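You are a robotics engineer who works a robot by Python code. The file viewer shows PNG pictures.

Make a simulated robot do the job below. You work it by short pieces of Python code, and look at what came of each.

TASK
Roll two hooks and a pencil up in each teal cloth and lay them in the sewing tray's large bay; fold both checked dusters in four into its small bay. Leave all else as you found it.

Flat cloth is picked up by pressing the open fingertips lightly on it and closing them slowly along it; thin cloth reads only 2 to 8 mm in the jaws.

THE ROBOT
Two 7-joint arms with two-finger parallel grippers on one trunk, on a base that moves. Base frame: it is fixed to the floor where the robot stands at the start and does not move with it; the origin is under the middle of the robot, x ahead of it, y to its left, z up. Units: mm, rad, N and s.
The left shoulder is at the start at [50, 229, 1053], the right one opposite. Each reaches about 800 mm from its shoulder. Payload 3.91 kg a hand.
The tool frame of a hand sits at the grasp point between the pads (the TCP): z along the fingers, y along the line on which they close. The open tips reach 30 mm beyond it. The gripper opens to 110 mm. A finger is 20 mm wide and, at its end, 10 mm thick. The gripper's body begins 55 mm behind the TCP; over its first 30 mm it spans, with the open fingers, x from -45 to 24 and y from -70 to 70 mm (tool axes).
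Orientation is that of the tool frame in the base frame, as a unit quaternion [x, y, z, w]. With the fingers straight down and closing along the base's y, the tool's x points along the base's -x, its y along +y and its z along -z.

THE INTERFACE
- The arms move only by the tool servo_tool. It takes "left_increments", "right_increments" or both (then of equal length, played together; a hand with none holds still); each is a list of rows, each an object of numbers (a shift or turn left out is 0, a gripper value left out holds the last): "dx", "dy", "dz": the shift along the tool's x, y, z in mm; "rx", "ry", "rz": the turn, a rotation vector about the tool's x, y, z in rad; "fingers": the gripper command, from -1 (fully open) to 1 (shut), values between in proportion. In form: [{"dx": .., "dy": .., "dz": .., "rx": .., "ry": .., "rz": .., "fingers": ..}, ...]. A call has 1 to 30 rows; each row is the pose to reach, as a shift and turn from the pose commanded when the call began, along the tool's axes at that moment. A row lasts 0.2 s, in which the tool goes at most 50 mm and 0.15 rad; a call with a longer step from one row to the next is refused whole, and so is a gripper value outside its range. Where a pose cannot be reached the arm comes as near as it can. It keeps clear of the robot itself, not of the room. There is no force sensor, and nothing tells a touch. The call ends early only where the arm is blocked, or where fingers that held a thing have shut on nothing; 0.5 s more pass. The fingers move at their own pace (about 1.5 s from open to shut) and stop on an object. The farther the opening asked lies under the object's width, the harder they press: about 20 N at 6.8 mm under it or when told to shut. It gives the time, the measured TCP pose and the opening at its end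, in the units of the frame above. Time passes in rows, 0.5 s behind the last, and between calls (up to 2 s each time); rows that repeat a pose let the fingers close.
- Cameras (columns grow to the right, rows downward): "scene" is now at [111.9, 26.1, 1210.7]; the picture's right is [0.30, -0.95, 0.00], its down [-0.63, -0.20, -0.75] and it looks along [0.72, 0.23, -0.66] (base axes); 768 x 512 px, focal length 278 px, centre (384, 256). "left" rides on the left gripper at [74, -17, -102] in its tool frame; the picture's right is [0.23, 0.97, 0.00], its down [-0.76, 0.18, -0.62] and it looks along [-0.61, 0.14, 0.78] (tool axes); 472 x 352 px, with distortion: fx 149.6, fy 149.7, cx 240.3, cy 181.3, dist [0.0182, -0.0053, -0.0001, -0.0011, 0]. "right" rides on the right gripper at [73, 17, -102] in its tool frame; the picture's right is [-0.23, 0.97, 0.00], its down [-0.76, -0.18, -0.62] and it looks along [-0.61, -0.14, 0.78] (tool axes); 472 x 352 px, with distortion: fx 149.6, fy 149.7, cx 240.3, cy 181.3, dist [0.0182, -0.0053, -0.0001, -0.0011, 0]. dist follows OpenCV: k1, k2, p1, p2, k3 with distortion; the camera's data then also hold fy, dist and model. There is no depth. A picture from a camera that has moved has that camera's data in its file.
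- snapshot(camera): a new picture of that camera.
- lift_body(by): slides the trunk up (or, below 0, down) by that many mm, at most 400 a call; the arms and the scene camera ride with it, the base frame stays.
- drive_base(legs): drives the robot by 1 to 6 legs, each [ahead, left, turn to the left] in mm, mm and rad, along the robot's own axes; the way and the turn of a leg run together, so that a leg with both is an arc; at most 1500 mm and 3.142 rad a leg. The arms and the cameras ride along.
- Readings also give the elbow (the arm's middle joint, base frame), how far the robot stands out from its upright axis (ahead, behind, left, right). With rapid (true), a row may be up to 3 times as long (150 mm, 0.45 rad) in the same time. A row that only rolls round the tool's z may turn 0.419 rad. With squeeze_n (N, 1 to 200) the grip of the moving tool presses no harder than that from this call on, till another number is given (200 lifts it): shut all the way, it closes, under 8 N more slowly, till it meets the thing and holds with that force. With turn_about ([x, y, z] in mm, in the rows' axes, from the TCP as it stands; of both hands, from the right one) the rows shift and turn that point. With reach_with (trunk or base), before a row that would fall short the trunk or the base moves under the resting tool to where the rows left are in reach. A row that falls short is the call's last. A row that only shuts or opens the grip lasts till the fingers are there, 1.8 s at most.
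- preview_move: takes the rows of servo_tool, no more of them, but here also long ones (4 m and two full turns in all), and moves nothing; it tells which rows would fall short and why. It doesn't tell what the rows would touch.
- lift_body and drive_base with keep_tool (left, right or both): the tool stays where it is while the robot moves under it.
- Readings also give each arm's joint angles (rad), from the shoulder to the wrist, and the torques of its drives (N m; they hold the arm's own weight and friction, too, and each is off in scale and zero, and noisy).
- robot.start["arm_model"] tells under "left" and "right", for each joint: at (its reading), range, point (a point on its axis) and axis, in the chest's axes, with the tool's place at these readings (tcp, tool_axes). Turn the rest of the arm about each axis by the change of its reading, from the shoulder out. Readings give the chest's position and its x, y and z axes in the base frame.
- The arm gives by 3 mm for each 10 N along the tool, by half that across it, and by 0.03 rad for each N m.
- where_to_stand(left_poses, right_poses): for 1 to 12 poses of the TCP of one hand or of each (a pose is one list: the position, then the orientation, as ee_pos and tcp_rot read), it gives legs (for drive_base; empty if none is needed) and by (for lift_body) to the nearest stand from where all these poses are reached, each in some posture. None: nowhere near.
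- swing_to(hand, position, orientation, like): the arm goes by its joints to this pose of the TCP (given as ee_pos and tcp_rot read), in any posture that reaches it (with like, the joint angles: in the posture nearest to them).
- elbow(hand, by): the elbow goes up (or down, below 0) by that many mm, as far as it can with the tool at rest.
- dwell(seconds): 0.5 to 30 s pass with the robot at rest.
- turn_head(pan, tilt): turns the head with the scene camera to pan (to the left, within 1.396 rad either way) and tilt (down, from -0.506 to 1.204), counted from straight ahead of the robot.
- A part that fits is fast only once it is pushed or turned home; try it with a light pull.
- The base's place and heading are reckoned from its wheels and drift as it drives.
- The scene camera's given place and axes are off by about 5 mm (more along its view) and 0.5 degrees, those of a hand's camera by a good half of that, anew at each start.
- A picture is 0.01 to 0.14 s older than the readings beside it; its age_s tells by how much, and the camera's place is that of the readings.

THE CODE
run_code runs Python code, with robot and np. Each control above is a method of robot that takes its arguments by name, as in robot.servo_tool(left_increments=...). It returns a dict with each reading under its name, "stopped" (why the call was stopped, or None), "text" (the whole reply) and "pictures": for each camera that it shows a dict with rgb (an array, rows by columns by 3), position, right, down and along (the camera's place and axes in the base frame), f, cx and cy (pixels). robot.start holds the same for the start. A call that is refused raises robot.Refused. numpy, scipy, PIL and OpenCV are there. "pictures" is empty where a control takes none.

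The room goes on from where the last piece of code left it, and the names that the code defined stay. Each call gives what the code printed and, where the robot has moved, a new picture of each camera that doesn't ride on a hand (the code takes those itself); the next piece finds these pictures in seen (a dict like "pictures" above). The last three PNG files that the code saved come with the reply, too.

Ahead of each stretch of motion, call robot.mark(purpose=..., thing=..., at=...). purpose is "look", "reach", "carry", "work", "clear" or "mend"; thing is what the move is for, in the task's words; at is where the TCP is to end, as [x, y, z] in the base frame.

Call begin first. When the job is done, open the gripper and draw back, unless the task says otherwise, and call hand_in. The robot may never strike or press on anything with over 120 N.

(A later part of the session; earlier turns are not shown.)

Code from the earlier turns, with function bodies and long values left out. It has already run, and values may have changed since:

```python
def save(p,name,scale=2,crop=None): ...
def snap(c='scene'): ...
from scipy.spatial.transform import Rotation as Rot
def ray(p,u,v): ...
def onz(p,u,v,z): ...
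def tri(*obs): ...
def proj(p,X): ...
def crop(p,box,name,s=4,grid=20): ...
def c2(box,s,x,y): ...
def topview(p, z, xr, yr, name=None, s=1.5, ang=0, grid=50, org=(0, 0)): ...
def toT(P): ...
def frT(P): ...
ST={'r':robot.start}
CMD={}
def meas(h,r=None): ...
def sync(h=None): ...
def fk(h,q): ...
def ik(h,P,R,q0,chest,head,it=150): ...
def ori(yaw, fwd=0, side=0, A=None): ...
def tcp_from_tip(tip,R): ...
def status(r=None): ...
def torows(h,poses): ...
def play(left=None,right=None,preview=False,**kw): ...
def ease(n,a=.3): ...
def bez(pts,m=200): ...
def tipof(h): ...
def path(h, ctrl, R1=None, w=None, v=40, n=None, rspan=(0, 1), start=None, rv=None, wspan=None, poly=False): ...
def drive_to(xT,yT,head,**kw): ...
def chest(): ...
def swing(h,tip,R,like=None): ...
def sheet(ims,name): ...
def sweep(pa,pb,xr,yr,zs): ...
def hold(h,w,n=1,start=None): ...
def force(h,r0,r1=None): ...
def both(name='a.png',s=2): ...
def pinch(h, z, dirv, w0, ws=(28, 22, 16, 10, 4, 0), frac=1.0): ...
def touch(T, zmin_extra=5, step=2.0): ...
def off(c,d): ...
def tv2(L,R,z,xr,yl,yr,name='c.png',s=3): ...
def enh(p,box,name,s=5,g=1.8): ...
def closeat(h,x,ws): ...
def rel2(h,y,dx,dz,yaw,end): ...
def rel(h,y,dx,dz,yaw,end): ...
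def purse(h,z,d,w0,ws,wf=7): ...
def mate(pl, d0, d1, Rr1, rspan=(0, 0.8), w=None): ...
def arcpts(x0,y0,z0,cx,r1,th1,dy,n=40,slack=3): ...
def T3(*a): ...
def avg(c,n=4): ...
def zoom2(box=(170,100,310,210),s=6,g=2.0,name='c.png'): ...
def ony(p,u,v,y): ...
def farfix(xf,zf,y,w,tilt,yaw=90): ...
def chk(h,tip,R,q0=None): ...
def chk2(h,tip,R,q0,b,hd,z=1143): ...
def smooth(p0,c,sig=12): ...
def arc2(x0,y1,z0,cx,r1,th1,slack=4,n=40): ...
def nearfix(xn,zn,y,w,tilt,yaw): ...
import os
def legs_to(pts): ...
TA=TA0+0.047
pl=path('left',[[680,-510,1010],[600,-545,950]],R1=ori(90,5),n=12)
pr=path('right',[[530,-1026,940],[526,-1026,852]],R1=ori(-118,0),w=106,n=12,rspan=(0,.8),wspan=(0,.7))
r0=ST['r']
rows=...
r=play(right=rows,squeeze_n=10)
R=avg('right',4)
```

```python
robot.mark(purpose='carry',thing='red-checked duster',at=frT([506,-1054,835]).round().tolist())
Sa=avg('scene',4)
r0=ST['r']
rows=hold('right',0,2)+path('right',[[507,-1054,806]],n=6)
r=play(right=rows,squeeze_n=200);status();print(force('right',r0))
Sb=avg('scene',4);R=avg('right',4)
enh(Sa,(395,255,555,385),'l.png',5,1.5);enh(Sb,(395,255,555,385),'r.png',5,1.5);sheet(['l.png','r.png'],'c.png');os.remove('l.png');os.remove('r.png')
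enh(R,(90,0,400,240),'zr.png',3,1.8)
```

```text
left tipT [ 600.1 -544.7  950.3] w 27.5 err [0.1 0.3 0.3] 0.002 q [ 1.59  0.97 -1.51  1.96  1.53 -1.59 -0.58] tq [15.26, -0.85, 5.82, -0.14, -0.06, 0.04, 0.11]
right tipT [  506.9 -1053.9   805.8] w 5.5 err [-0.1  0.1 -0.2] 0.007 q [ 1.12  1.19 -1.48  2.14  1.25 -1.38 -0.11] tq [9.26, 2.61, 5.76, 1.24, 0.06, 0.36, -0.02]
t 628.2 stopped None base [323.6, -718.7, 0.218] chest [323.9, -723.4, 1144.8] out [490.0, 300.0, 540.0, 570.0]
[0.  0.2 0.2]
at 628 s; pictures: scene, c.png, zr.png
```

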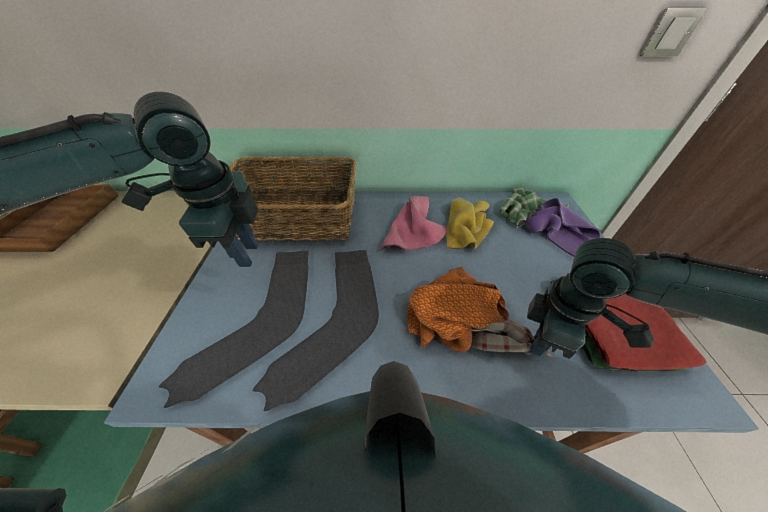

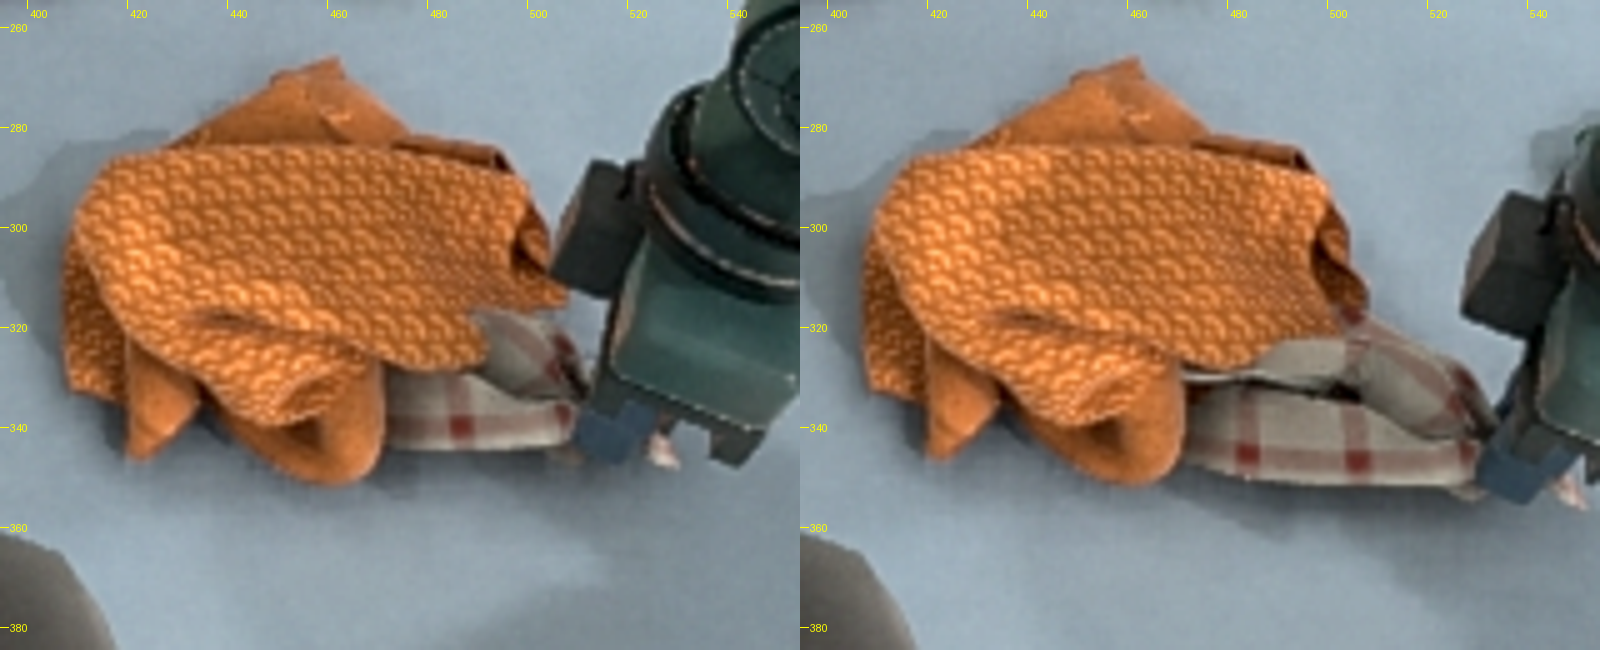

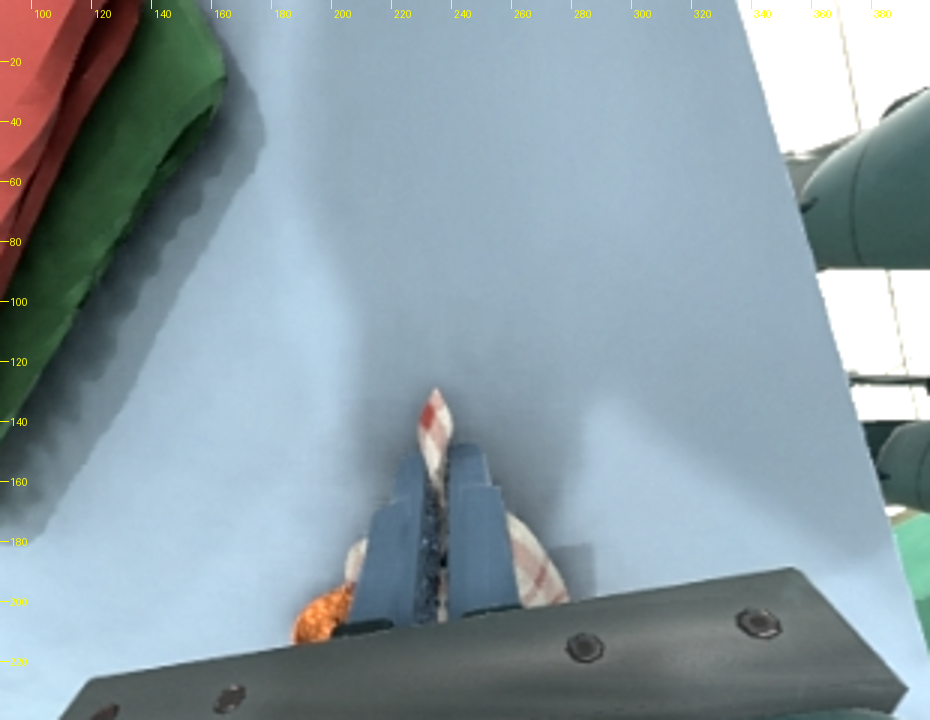

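```python
robot.mark(purpose='carry',thing='red-checked duster',at=frT([465,-1125,865]).round().tolist())
r0=ST['r']
r=play(right=path('right',[[480,-1095,812],[465,-1125,835]],n=9));status();print(force('right',r0))
Sb=avg('scene',4);R=avg('right',4)
enh(Sb,(395,245,635,405),'c.png',5,1.5)
```

```text
left tipT [ 600.1 -544.7  950.3] w 27.5 err [0.1 0.3 0.3] 0.002 q [ 1.59  0.97 -1.51  1.96  1.53 -1.59 -0.58] tq [15.11, -0.65, 6.11, -0.09, -0.08, 0.05, 0.12]
right tipT [  465.4 -1125.3   835.2] w 5.5 err [ 0.5 -0.3  0.2] 0.007 q [ 1.12  1.5  -1.44  2.25  1.34 -1.34 -0.32] tq [5.75, 2.73, 5.18, 1.03, -0.1, 0.25, 0.12]
t 630.4 stopped None base [323.6, -718.7, 0.218] chest [323.8, -723.5, 1144.8] out [490.0, 300.0, 540.0, 600.0]
[ 0.  -0.8 -4.5]
at 630 s; pictures: scene, c.png
```

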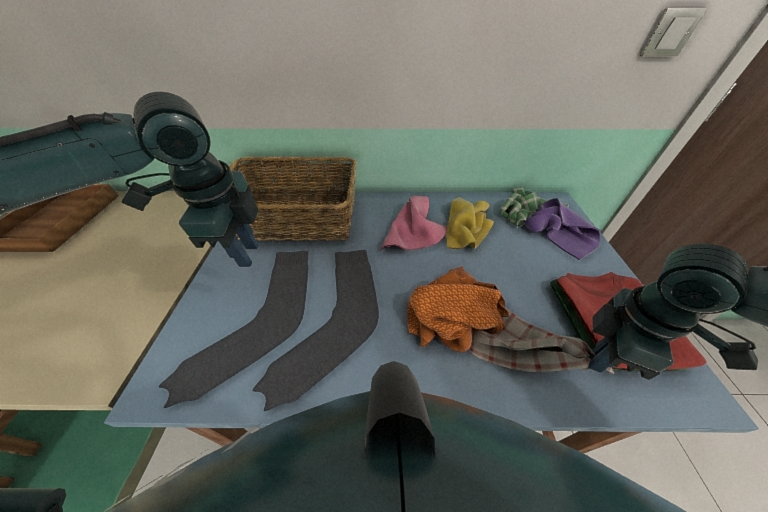

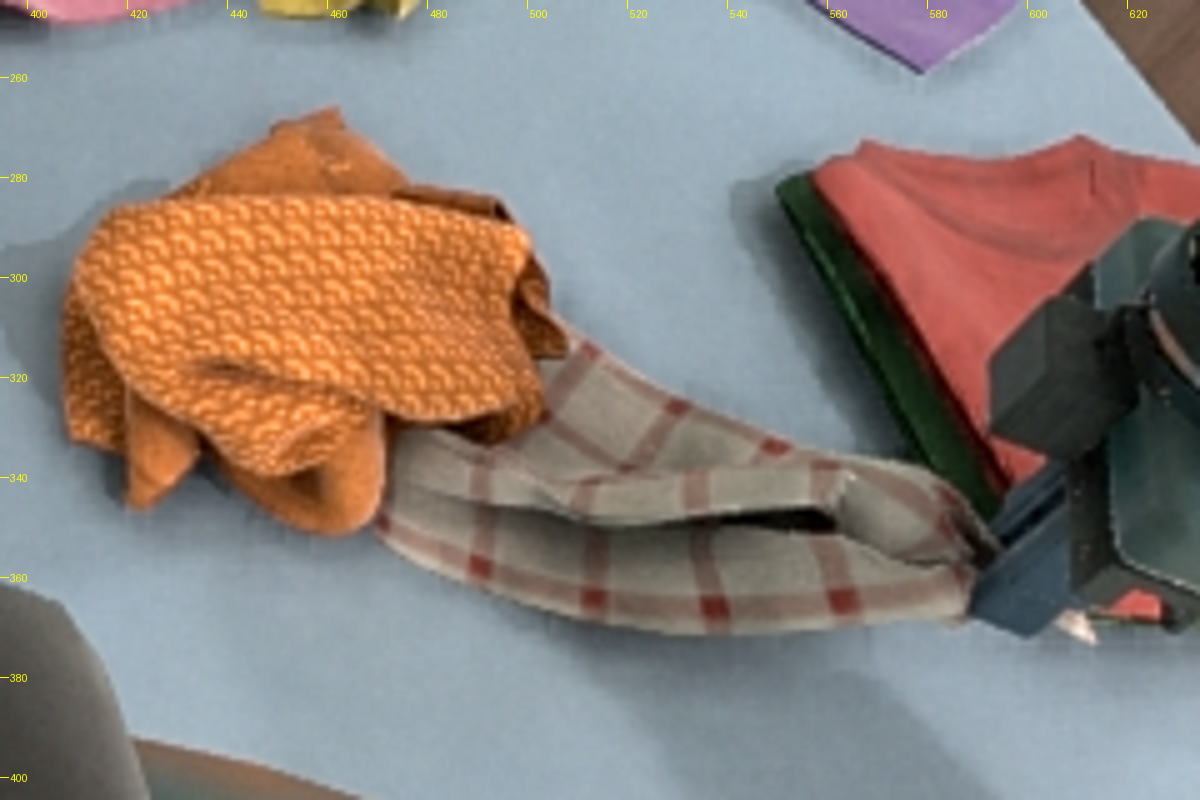

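```python
robot.mark(purpose='carry',thing='red-checked duster',at=frT([500,-1200,990]).round().tolist())
r0=ST['r']
pr=path('right',[[465,-1190,870],[500,-1200,960]],n=10)
r=play(right=pr,preview=True)
if 'every row' in r['text']:
    r=play(right=pr);status();print(force('right',r0))
    Sb=avg('scene',4);R=avg('right',4)
    enh(Sb,(395,185,735,405),'c.png',4,1.5)
```

```text
every row is in reach
left tipT [ 600.1 -544.7  950.3] w 27.5 err [0.1 0.3 0.3] 0.002 q [ 1.59  0.97 -1.51  1.96  1.53 -1.59 -0.58] tq [15.31, -0.45, 6.02, -0.24, -0.1, 0.1, 0.13]
right tipT [  500.2 -1199.8   960. ] w 5.5 err [0.4 0.2 0. ] 0.006 q [ 1.3   1.57 -1.18  2.04  1.62 -1.68 -0.62] tq [6.11, 2.0, 6.25, -0.76, -0.13, 0.21, 0.16]
t 632.7 stopped None base [323.6, -718.7, 0.218] chest [323.9, -723.5, 1144.8] out [490.0, 300.0, 540.0, 600.0]
[ 0.3 -0.5  2.9]
at 634 s; pictures: scene, c.png
```

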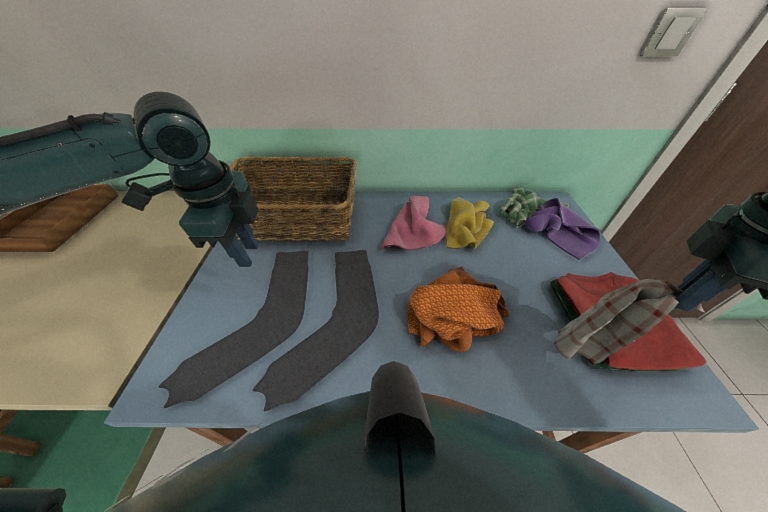

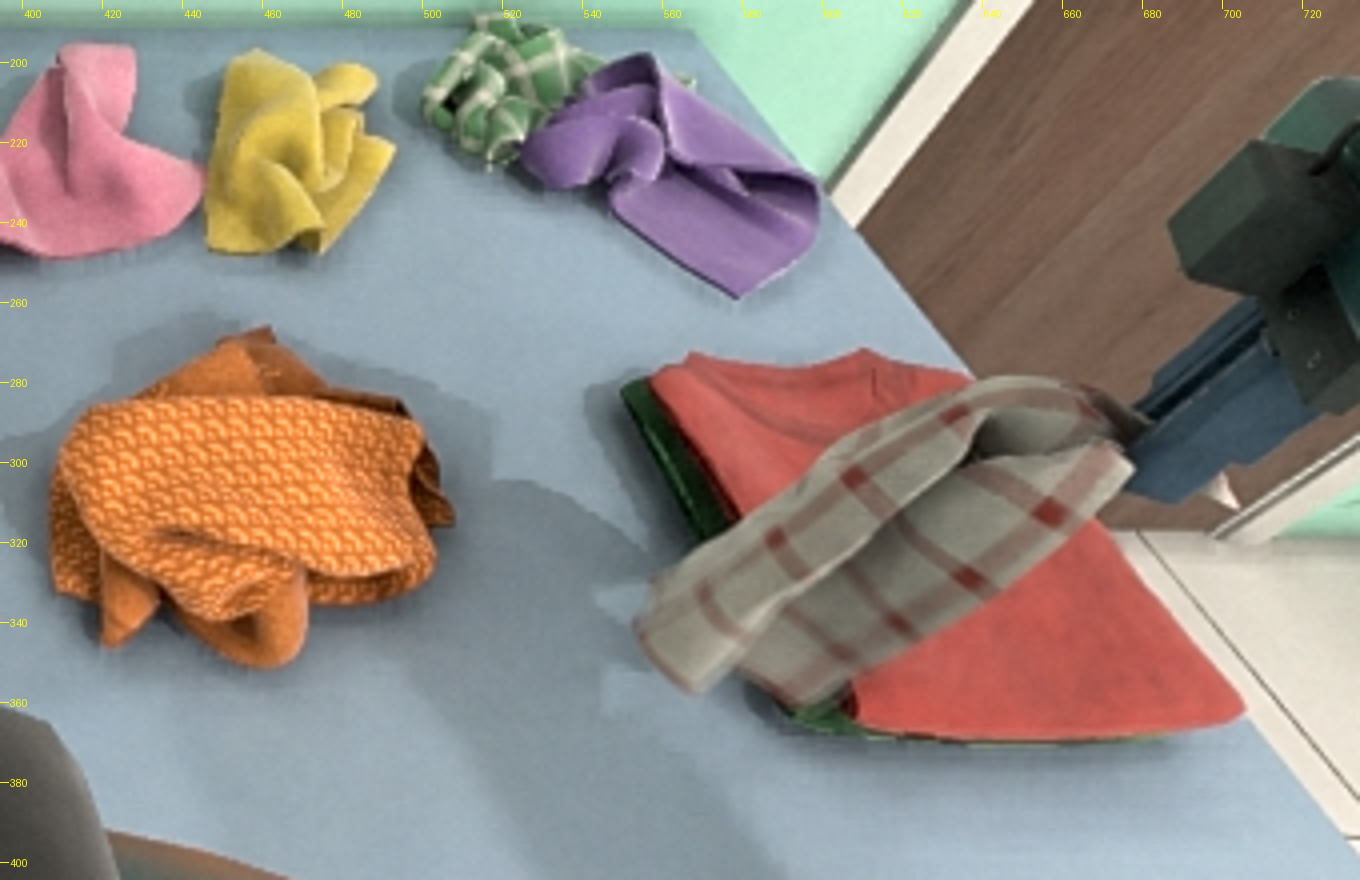

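```python
robot.mark(purpose='carry',thing='red-checked duster',at=frT([560,-1050,1120]).round().tolist())
pr=path('right',[[520,-1170,1070],[560,-1050,1090]],R1=ori(-100,0),n=10)
r=play(right=pr,preview=True)
if 'every row' in r['text']:
    r=play(right=pr);status()
    Sb=avg('scene',4);enh(Sb,(430,60,768,380),'c.png',3,1.5)
    robot.mark(purpose='reach',thing='green-checked duster',at=frT([930,-1150,830]).round().tolist())
    r=drive_to(165,-1270,0);status()
    V10=avg('scene',8);save(V10,'s.png',2)
```

```text
every row is in reach
left tipT [ 600.1 -544.7  950.3] w 27.5 err [0.1 0.3 0.3] 0.002 q [ 1.62  0.97 -1.55  1.96  1.55 -1.57 -0.58] tq [15.28, -0.75, 5.94, -0.34, -0.08, 0.07, 0.04]
right tipT [  559.7 -1049.3  1090.2] w 5.5 err [-0.5  0.7  0.2] 0.006 q [ 1.92  1.02 -1.45  1.88  1.88 -1.9  -0.48] tq [10.01, -2.78, 6.11, -1.56, 0.01, 0.4, 0.02]
t 636.3 stopped None base [323.6, -718.7, 0.218] chest [323.8, -723.5, 1144.2] out [490.0, 300.0, 540.0, 550.0]
left tipT [ 604.  -937.3  950. ] w 27.5 err [0. 0. 0.] 0.0 q [ 1.62  0.97 -1.55  1.96  1.55 -1.57 -0.58] tq [15.26, -0.77, 6.01, -0.31, -0.04, 0.01, 0.04]
right tipT [  565.3 -1442.3  1089.8] w 5.5 err [0. 0. 0.] 0.0 q [ 1.92  1.02 -1.45  1.88  1.88 -1.9  -0.48] tq [10.68, -2.87, 6.05, -1.7, -0.02, 0.29, 0.04]
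t 644.8 stopped stopped in leg 1: the robot was blocked (the scanner: something stands in the base's way); the commanded pose is now the measured one base [415.6, -1106.3, 0.226] chest [415.0, -1106.8, 1144.3] out [490.0, 300.0, 540.0, 550.0]
at 645 s; pictures: scene, c.png, s.png
```

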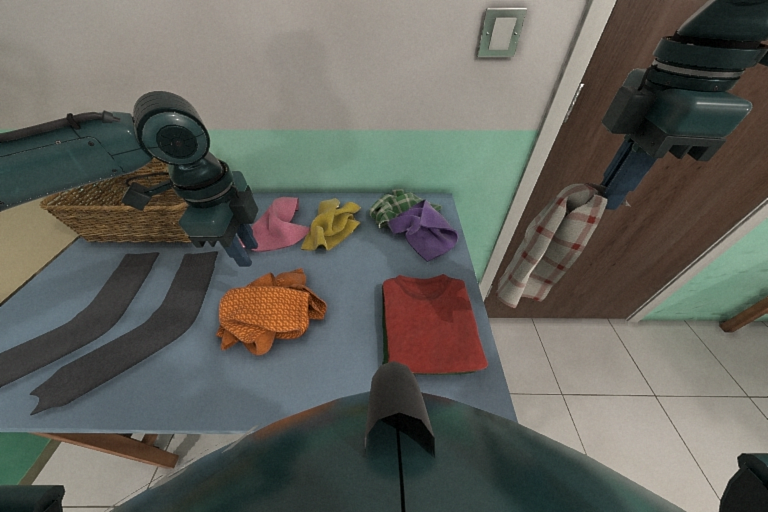

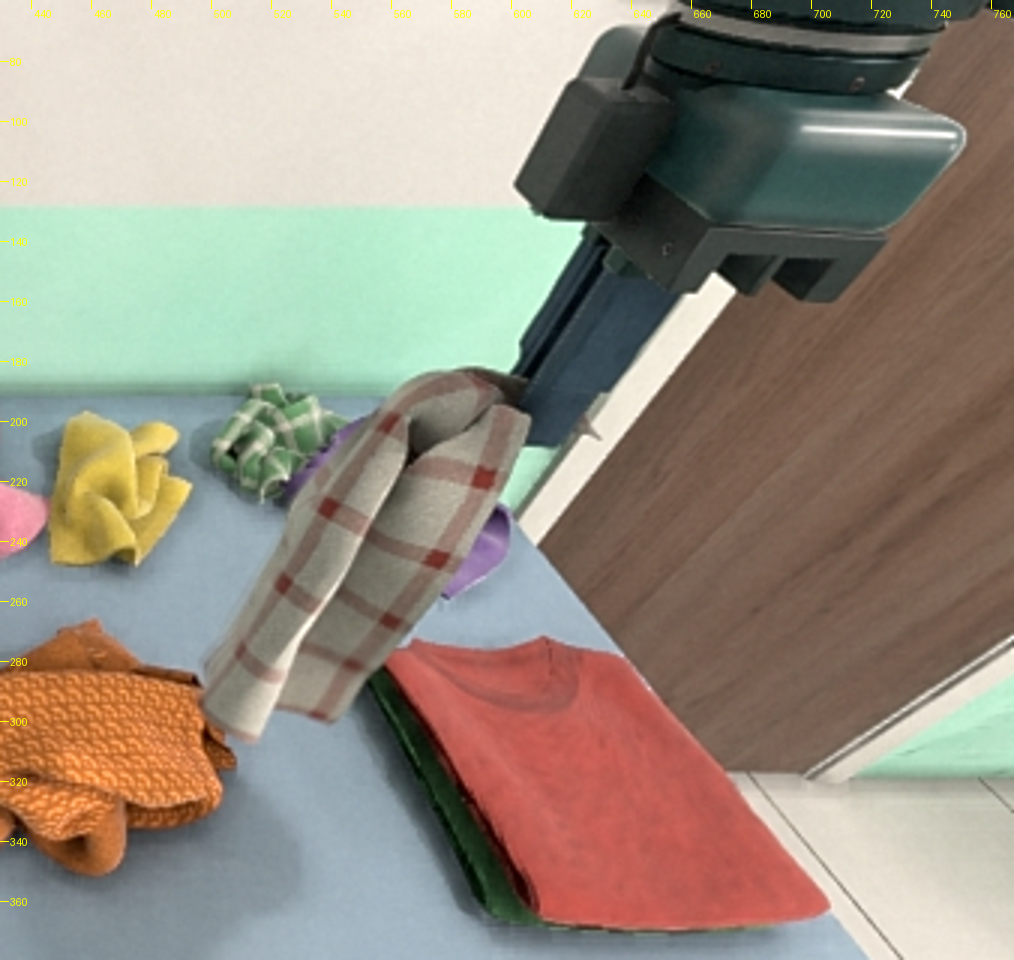

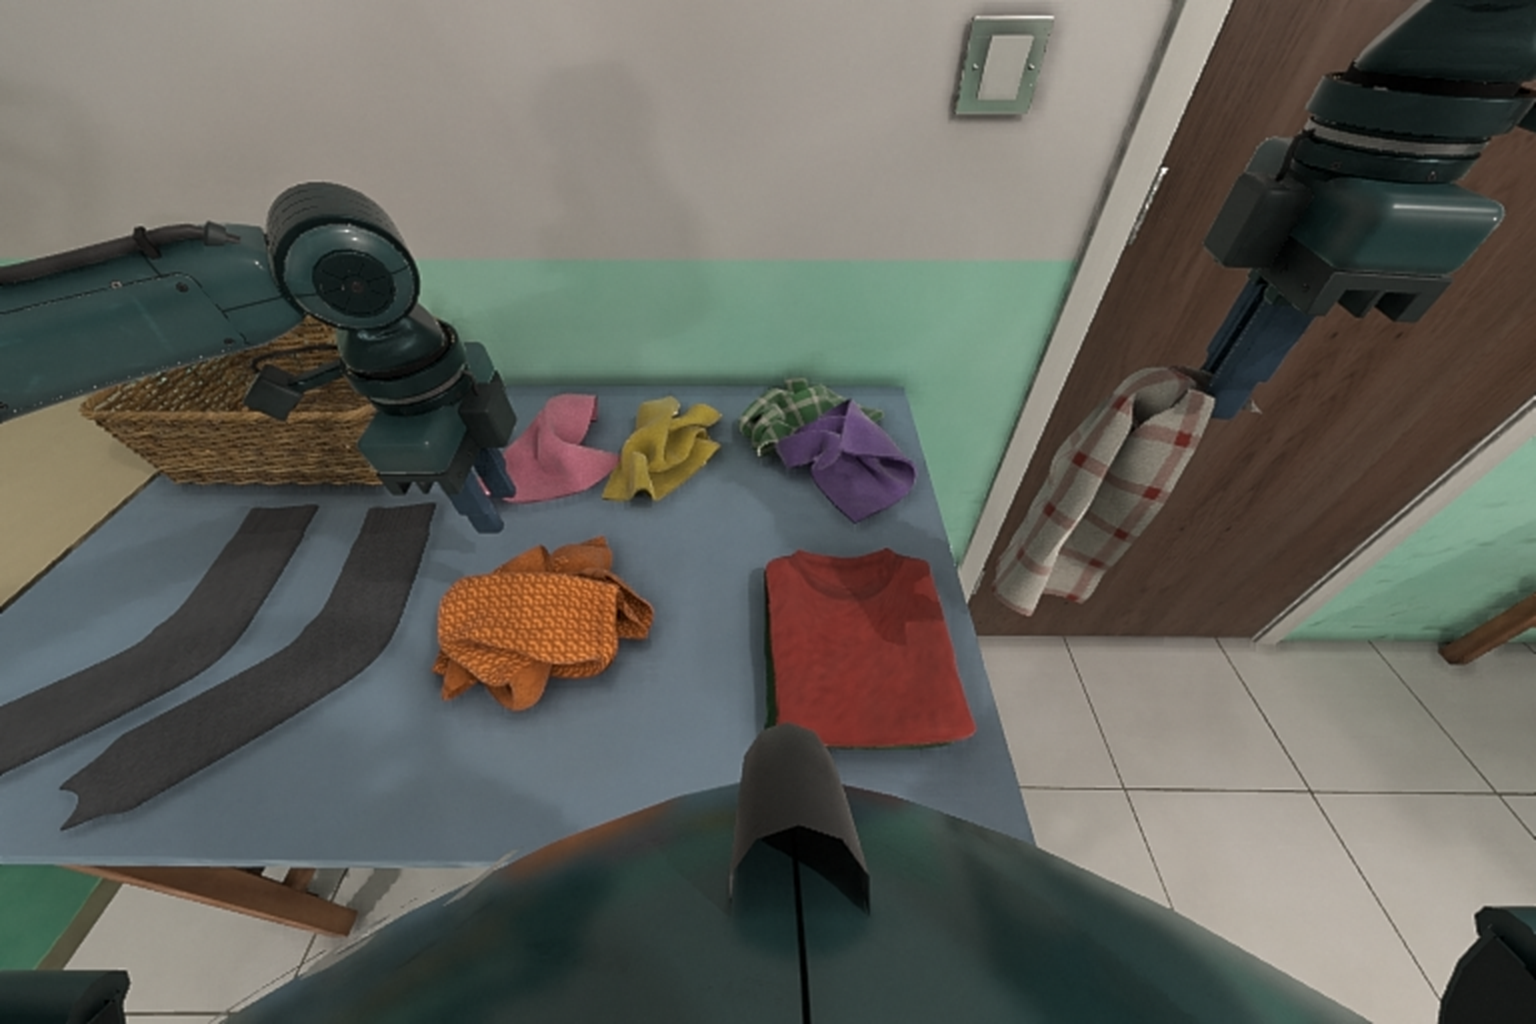

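```python
V10=avg('scene',12)
enh(V10,(355,175,465,265),'l.png',8,1.5);enh(Sb,(485,175,595,265),'r.png',8,1.5);sheet(['l.png','r.png'],'c.png');os.remove('l.png');os.remove('r.png')
L=avg('left',6);enh(L,(236,60,472,280),'zl.png',4,1.8)
print(toT(np.r_[ST['r']['robot x, y, heading'][:2],0]), ST['r']['robot x, y, heading'][2]-TA)
```

```text
[  162.51692338 -1170.56025031     0.        ] 0.004600000000000021
at 645 s; pictures: c.png, zl.png
```

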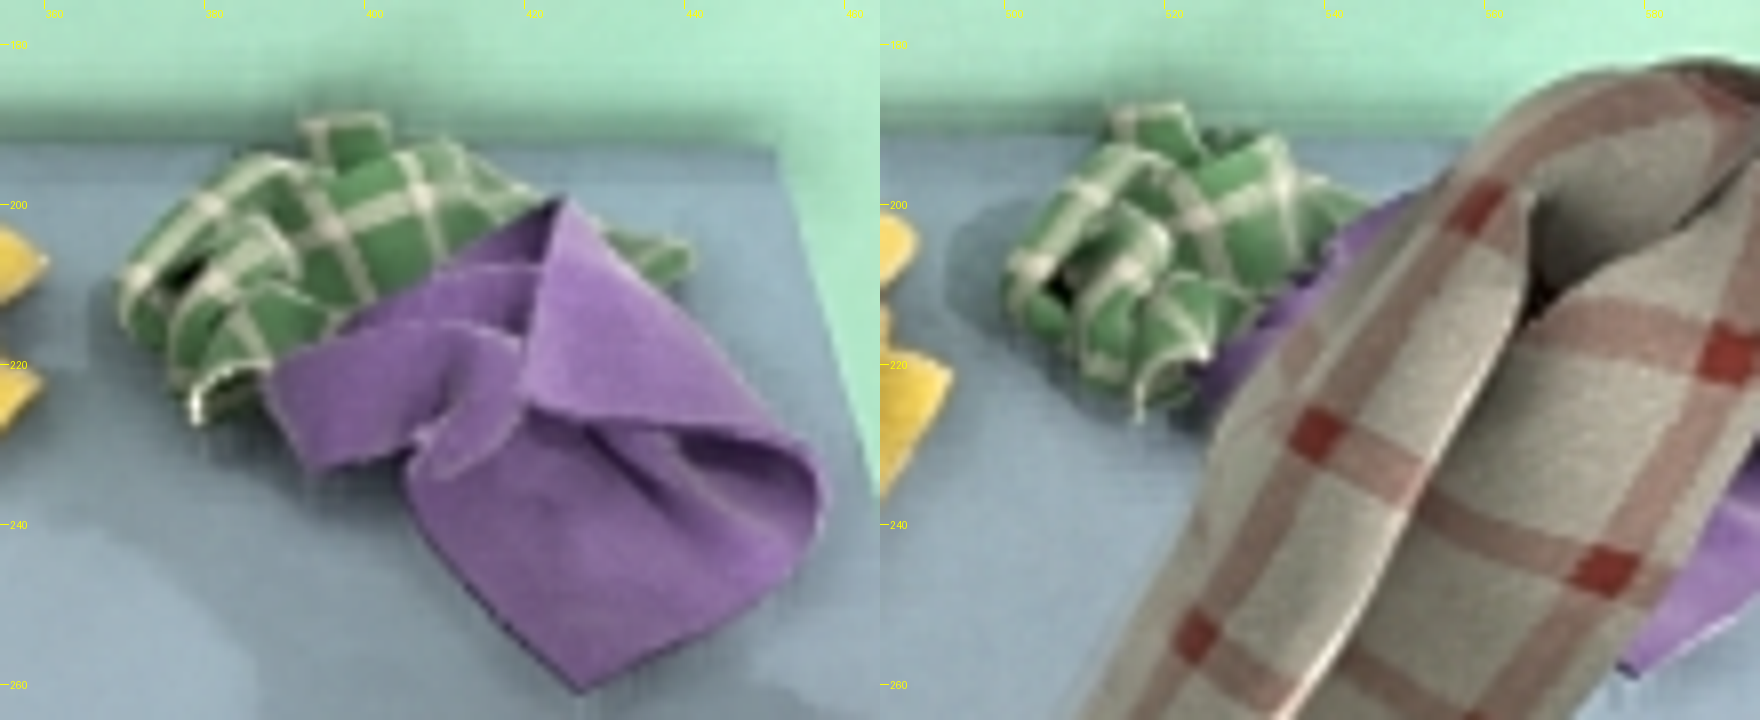

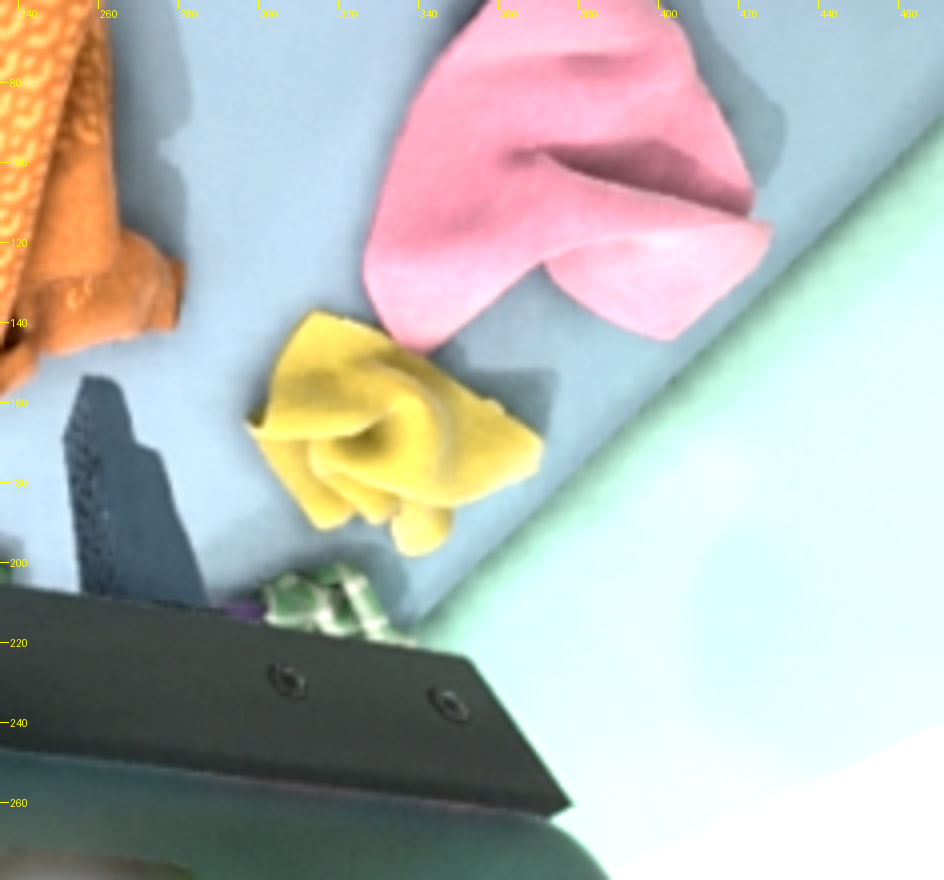

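```python
for nm,a,b in [('corner',(379,227),(516.5,226.5)),('sq1',(372,209),(504,207.5)),('sq2',(381,200),(511.5,198.5)),('sq3',(382,211),(514,208)),('sq4',(385,214.5),(523.5,215)),('sq5',(396,203.5),(524.5,202)),('sq6',(407,199),(534.5,197)),('purple tip',(427,261),(578,258.5)),('top',(394,190),(515,189))]:
    x,e=tri((V10,)+a,(Sb,)+b);print(nm,toT(x).round(),e)
for nm,(u,v),z in [('purple L',(388,221),805),('purple L2',(394,233),790),('yellow R',(360,207),800),('yellow R2',(359,222),790),('wall',(400,192),786)]:
    print(nm,toT(onz(V10,u,v,z)).round())
def oriB(az,tilt,roll):
    # fingers lean by tilt toward azimuth az (deg, table frame); roll = yaw of tool x before leaning, relative to az
    return Rot.from_euler('z',np.radians(az))*ori(roll,tilt)
for tilt in (40,50,60):
    for roll in (90,180,0):
        print(tilt,roll,end=' ');chk('left',[945,-1150,800],oriB(-18,tilt,roll))
```

```text
corner [  882. -1157.   787.] [1.2, 1.2]
sq1 [  946. -1135.   804.] [0.4, 0.4]
sq2 [  973. -1162.   817.] [0.5, 0.5]
sq3 [  943. -1165.   802.] [2.6, 2.6]
sq4 [  901. -1174.   815.] [2.5, 2.5]
sq5 [  976. -1207.   803.] [0.5, 0.5]
sq6 [  991. -1241.   809.] [1.2, 1.2]
purple tip [  765. -1282.   774.] [0.9, 0.9]
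top [ 1049. -1203.   802.] [0.1, 0.1]
purple L [  888. -1182.   805.]
purple L2 [  854. -1198.   790.]
yellow R [  961. -1099.   800.]
yellow R2 [  902. -1099.   790.]
wall [ 1063. -1223.   786.]
40 90 left [945, -1150, 800] q [ 1.25 -0.22 -1.74  0.06  1.68 -0.58 -1.6 ] err 48.6 0.025 elbow [ 501. -999. 1051.]
40 180 left [945, -1150, 800] q [ 1.25 -0.22 -1.73  0.06  1.67 -0.58 -0.03] err 48.6 0.025 elbow [ 501. -999. 1051.]
40 0 left [945, -1150, 800] q [ 1.27 -0.2  -1.8   0.12  1.7  -0.56 -2.97] err 40.5 0.098 elbow [ 505. -993. 1058.]
50 90 left [945, -1150, 800] q [ 1.23 -0.2  -1.86  0.11  1.74 -0.35 -1.55] err 18.4 0.005 elbow [  499. -1003.  1046.]
50 180 left [945, -1150, 800] q [ 1.21 -0.25 -1.7   0.06  1.7  -0.36 -0.11] err 26.2 0.034 elbow [  494. -1014.  1040.]
50 0 left [945, -1150, 800] q [ 1.23 -0.18 -1.83  0.15  1.65 -0.35 -2.97] err 22.0 0.107 elbow [ 499. -999. 1044.]
60 90 left [945, -1150, 800] q [ 1.17 -0.18 -1.64  0.13  1.37 -0.14 -1.42] err 7.5 0.002 elbow [  488. -1017.  1026.]
60 180 left [945, -1150, 800] q [ 1.16 -0.19 -1.36  0.13  1.13 -0.15  0.11] err 7.5 0.002 elbow [  488. -1017.  1027.]
60 0 left [945, -1150, 800] q [ 1.2  -0.19 -1.98  0.13  1.69 -0.11 -2.97] err 7.5 0.004 elbow [  488. -1017.  1027.]
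at 645 s; pictures: none, as the robot has not moved
```

```python
robot.mark(purpose='reach',thing='green-checked duster',at=frT([930,-1137,825]).round().tolist())
r=drive_to(155,-1168,-0.38);status()
for tilt in (25,30,35):
    for roll in (180,):
        print(tilt,roll,end=' ');chk('left',[950,-1140,797],oriB(-14,tilt,roll))
V11=avg('scene',8);L=avg('left',6);enh(L,(200,40,472,260),'zl.png',4,1.8)
```

```text
left tipT [  651.9 -1119.3   950. ] w 27.5 err [0. 0. 0.] 0.0 q [ 1.62  0.97 -1.55  1.96  1.55 -1.57 -0.58] tq [15.12, -0.75, 6.32, 0.33, -0.06, 0.15, 0.05]
right tipT [  424.9 -1572.1  1089.9] w 5.5 err [0. 0. 0.] 0.0 q [ 1.92  1.02 -1.45  1.88  1.88 -1.9  -0.48] tq [10.93, -3.02, 5.54, -2.06, -0.11, 0.21, 0.16]
t 646.5 stopped None base [404.8, -1107.7, -0.164] chest [406.9, -1105.9, 1144.3] out [490.0, 300.0, 540.0, 550.0]
25 180 left [950, -1140, 797] q [ 1.31  0.29 -1.46  0.31  1.37 -0.91  0.2 ] err 0.0 0.0 elbow [  584. -1021.  1067.]
30 180 left [950, -1140, 797] q [ 1.28  0.43 -1.49  0.6   1.24 -0.84  0.41] err 0.0 0.0 elbow [ 586. -977. 1062.]
35 180 left [950, -1140, 797] q [ 1.25  0.5  -1.49  0.75  1.11 -0.77  0.57] err 0.0 0.0 elbow [ 584. -953. 1057.]
at 648 s; pictures: scene, zl.png
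```

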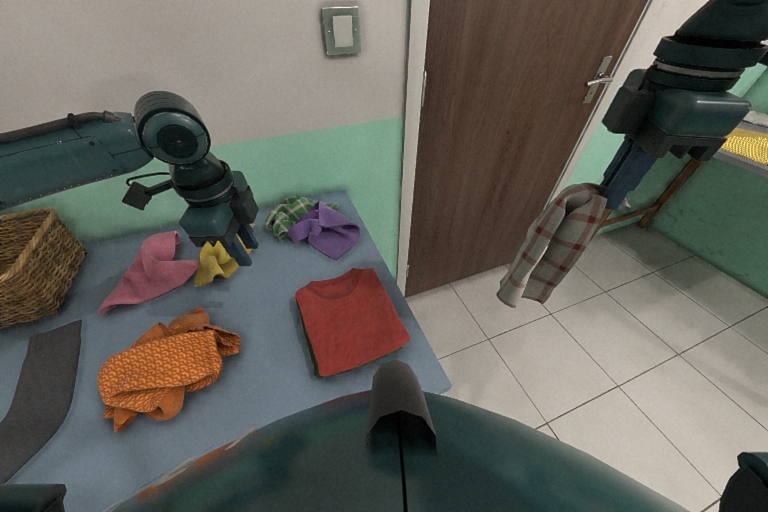

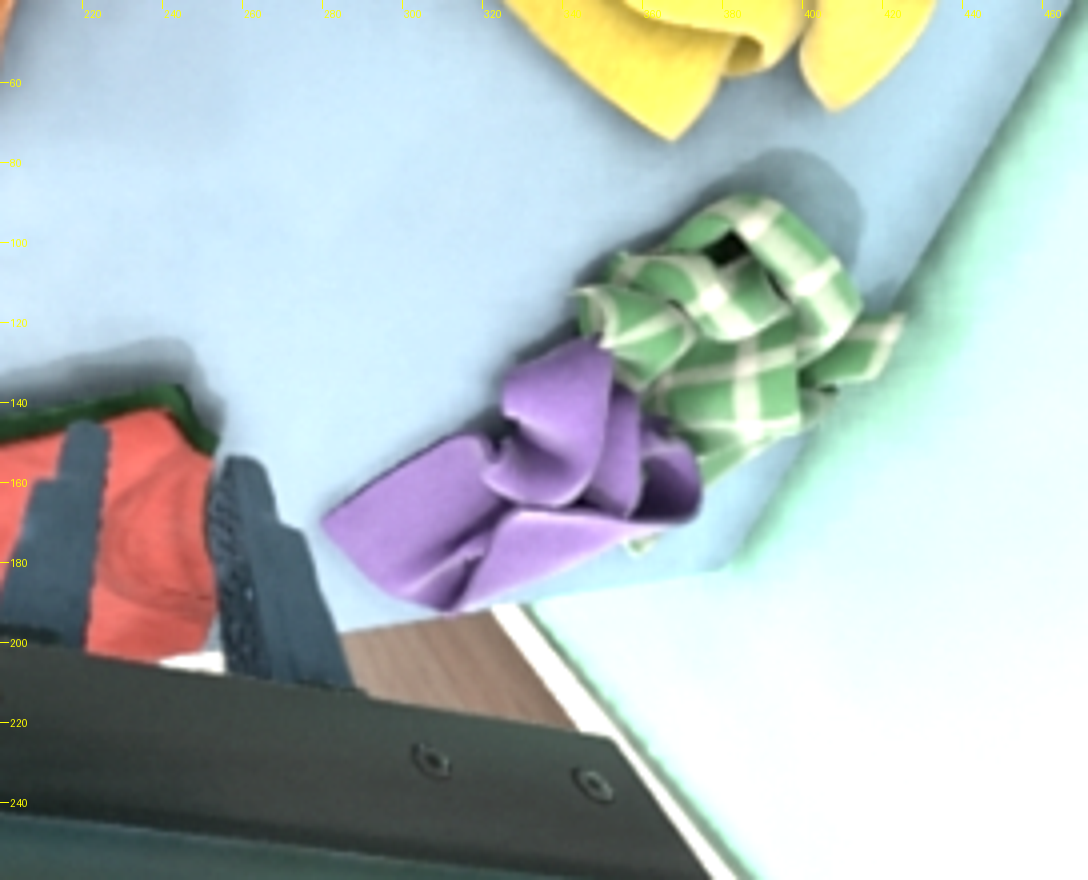

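```python
Rg=oriB(-10,30,180)
pl=path('left',[[780,-1125,930],[895,-1135,862]],R1=Rg,w=56,n=18)
r=play(left=pl,preview=True)
if 'every row' in r['text']:
    r=play(left=pl);status()
    L2=avg('left',6);enh(L2,(130,50,350,230),'zl.png',5,1.8)
```

```text
every row is in reach
left tipT [  895.  -1136.1   862.4] w 55.5 err [ 0.1 -1.2  0.5] 0.007 q [ 1.36  0.7  -1.51  1.19  1.07 -1.07  0.83] tq [20.77, 1.01, 5.96, 1.15, -0.31, 0.37, 0.13]
right tipT [  424.6 -1572.7  1090. ] w 5.5 err [-0.3 -0.6  0.1] 0.0 q [ 1.92  1.02 -1.45  1.88  1.88 -1.9  -0.48] tq [10.86, -2.72, 5.85, -1.23, 0.0, 0.3, 0.06]
t 653.2 stopped None base [404.7, -1107.7, -0.164] chest [406.9, -1106.3, 1144.2] out [690.0, 300.0, 470.0, 550.0]
at 653 s; pictures: scene, zl.png
```

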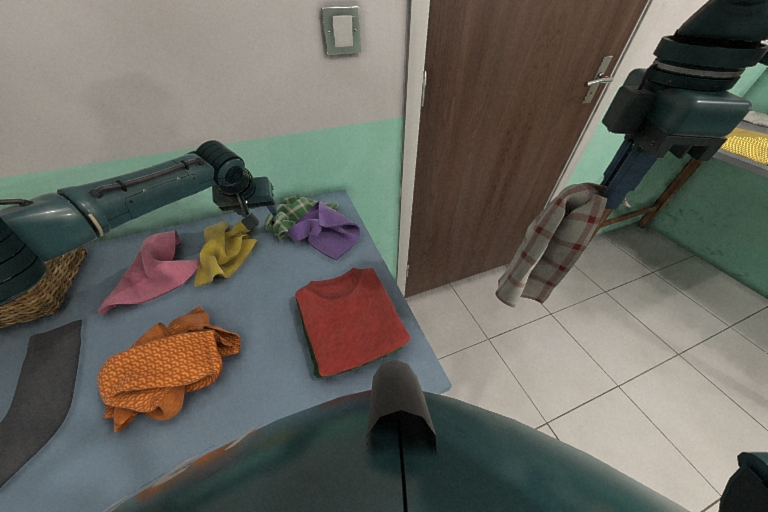

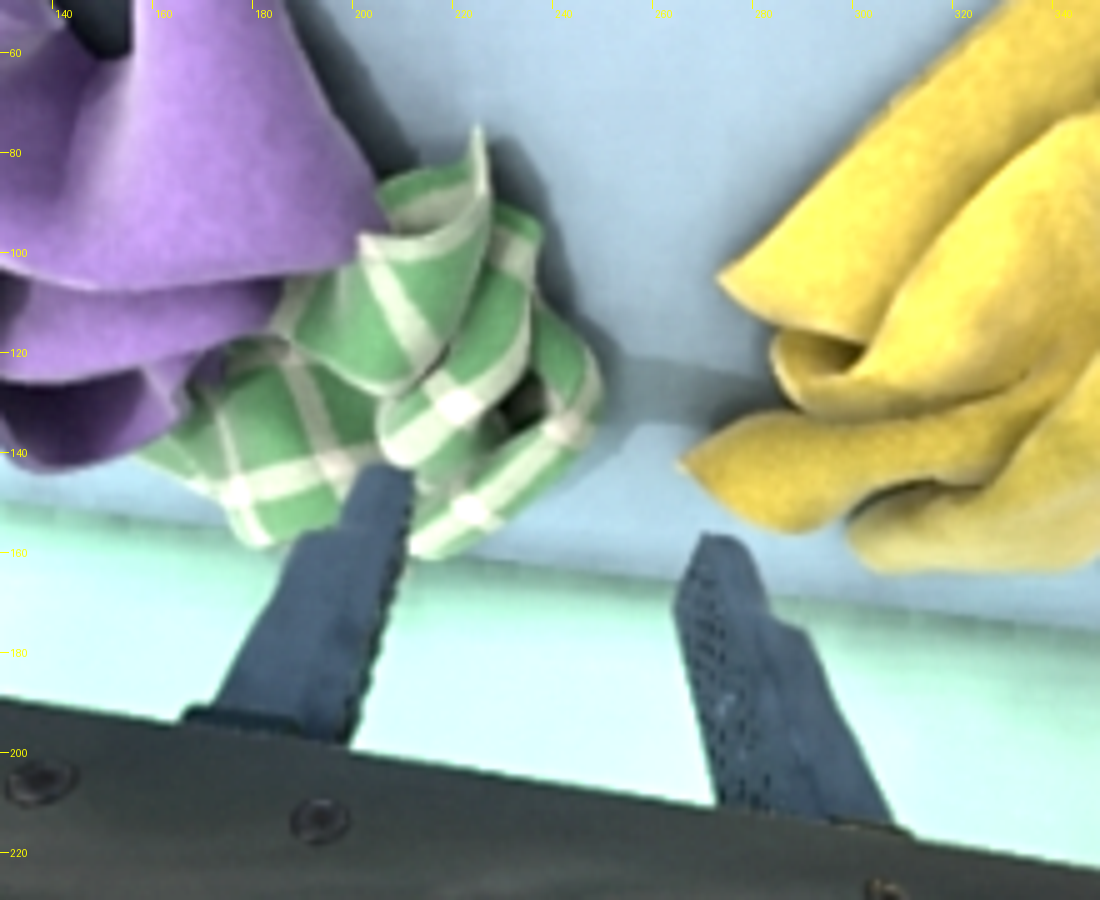

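```python
for nm,a,b in [('corner',(342,112),(225,74)),('archtop',(349.5,124),(203,97.5)),('sq4',(366,117),(215,121)),('sq3',(378,114),(221.5,130.5)),('sq1',(387,93),(242,135.5)),('sq2',(404,110),(224,151.5)),('purple',(347,124),(207,93)),('yel1',(367,74),(273.5,105)),('yel2',(408,66),(265.5,142)),('lobe2 nose',(354,104),(237,94))]:
    x,e=tri((L,)+a,(L2,)+b);print(nm,toT(x).round(),e)
topview(L2,805,(820,1040),(-1280,-1060),'t.png',4,ang=TA,grid=20)
```

```text
corner [  874. -1164.   770.] [1.0, 1.0]
archtop [  883. -1184.   794.] [3.9, 3.9]
sq4 [  890. -1166.   818.] [4.3, 4.3]
sq3 [  908. -1163.   818.] [1.6, 1.6]
sq1 [  927. -1137.   803.] [4.9, 4.9]
sq2 [  951. -1163.   820.] [1.0, 1.0]
purple [  863. -1173.   812.] [3.2, 3.2]
yel1 [  897. -1104.   778.] [2.9, 2.9]
yel2 [  954. -1102.   790.] [2.8, 2.8]
lobe2 nose [  886. -1149.   782.] [1.7, 1.7]
at 653 s; pictures: t.png
```

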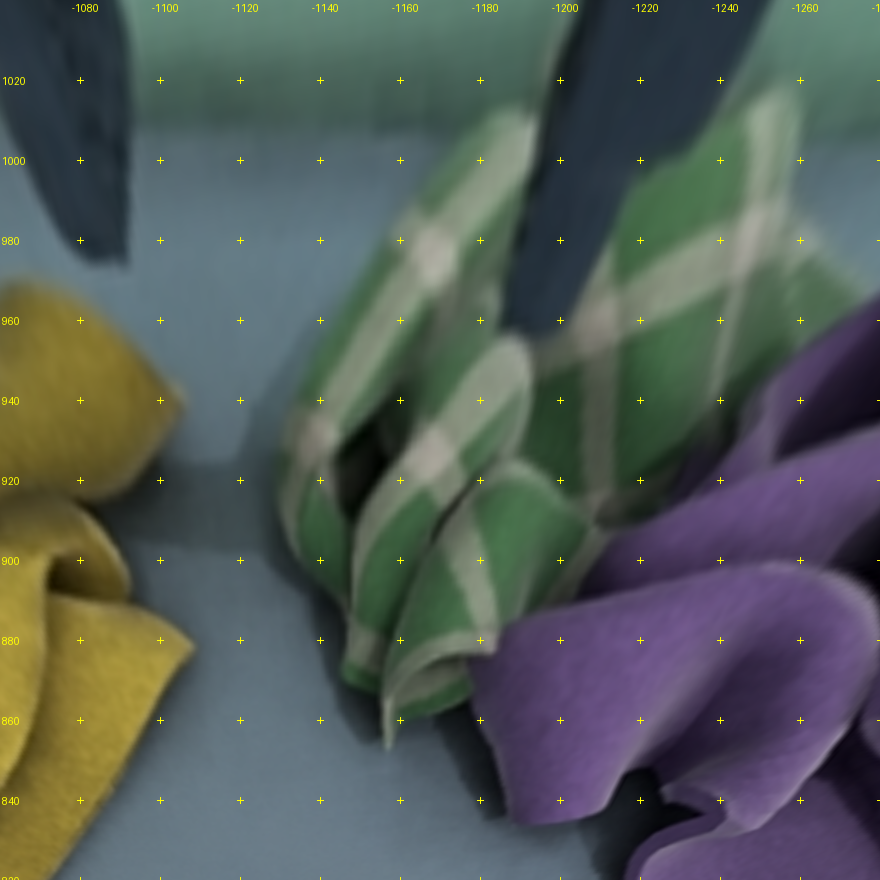

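```python
Rg=oriB(-18,30,180);r0=ST['r']
pl=path('left',[[900,-1148,835],[916,-1152,796]],R1=Rg,w=50,n=7)
r=play(left=pl);status();print(force('left',r0))
L3=avg('left',4);enh(L3,(130,50,350,230),'zl.png',4,1.8)
```

```text
left tipT [  915.5 -1152.5   796.1] w 49.5 err [-0.5 -0.5  0.1] 0.005 q [ 1.25  0.56 -1.48  0.91  1.14 -0.87  0.55] tq [22.06, 1.42, 4.9, 1.23, -0.2, 0.43, 0.16]
right tipT [  424.5 -1572.7  1090. ] w 5.5 err [-0.4 -0.6  0.1] 0.0 q [ 1.92  1.02 -1.45  1.88  1.88 -1.9  -0.48] tq [10.58, -2.91, 5.64, -1.62, -0.03, 0.29, 0.07]
t 655.1 stopped None base [404.7, -1107.7, -0.164] chest [406.8, -1106.2, 1144.2] out [710.0, 300.0, 440.0, 550.0]
[ 0.3 -0.  -0.6]
at 655 s; pictures: scene, zl.png
```

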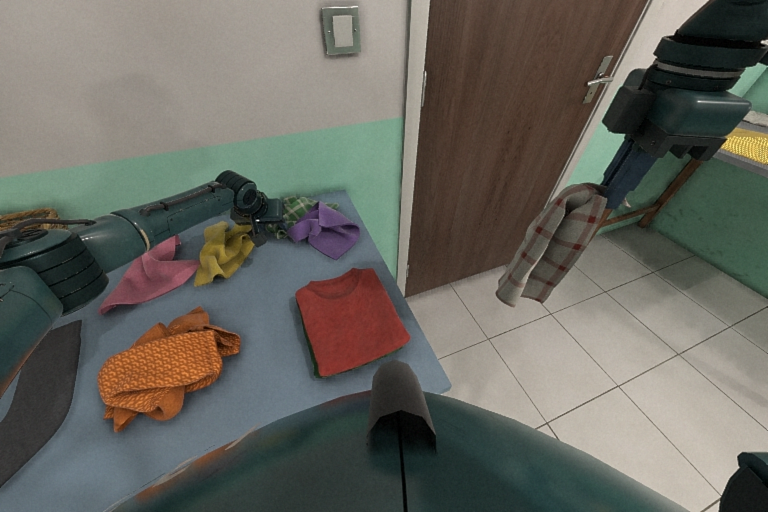

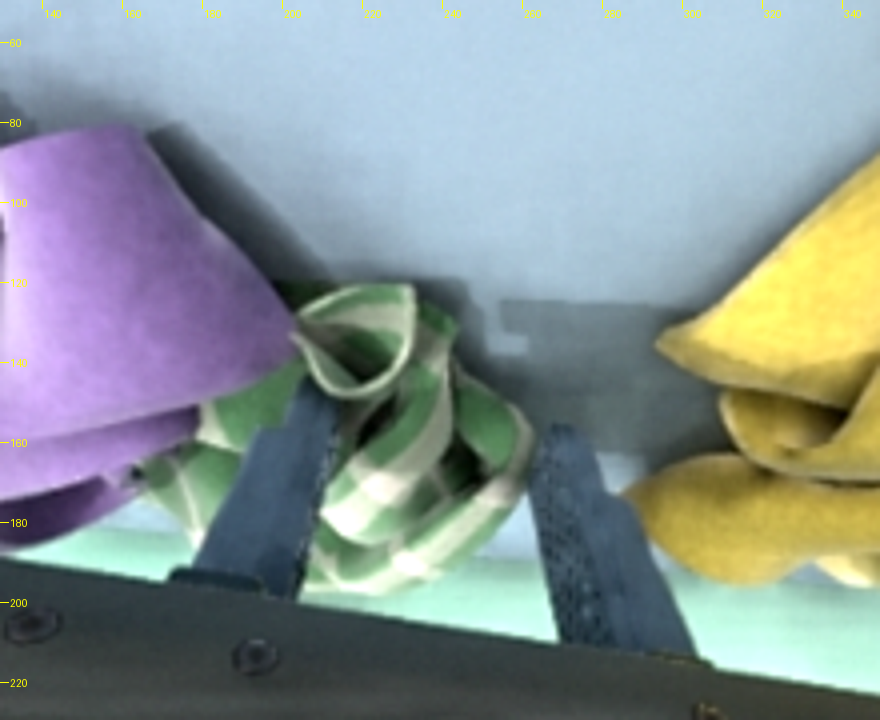

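```python
rows=[]
for w in (40,30,20,10,0,0): rows+=hold('left',w,1)
r=play(left=rows);print(r['left_grip_width'])
robot.mark(purpose='carry',thing='green-checked duster',at=frT([850,-1125,865]).round().tolist())
r0=ST['r']
r=play(left=path('left',[[895,-1135,815],[865,-1125,840]],n=7));status();print(force('left',r0))
L3=avg('left',4);enh(L3,(110,30,370,230),'zl.png',4,1.8)
S=avg('scene',4);enh(V11,(180,160,380,290),'l.png',4,1.5);enh(S,(180,160,380,290),'r.png',4,1.5);sheet(['l.png','r.png'],'c.png');os.remove('l.png');os.remove('r.png')
```

```text
2.5
left tipT [  864.6 -1125.1   840.1] w 2.5 err [-0.3 -0.   0.1] 0.003 q [ 1.3   0.81 -1.52  1.36  1.06 -0.99  0.76] tq [20.42, 1.42, 6.21, 0.87, -0.22, 0.41, 0.04]
right tipT [  424.5 -1572.7  1090. ] w 5.5 err [-0.4 -0.6  0.1] 0.0 q [ 1.92  1.02 -1.45  1.88  1.88 -1.9  -0.48] tq [10.97, -3.08, 6.09, -1.49, -0.06, 0.3, 0.1]
t 663.9 stopped None base [404.7, -1107.7, -0.164] chest [406.7, -1106.2, 1144.4] out [650.0, 300.0, 500.0, 550.0]
[-1.6  0.5  2.5]
at 664 s; pictures: scene, zl.png, c.png
```

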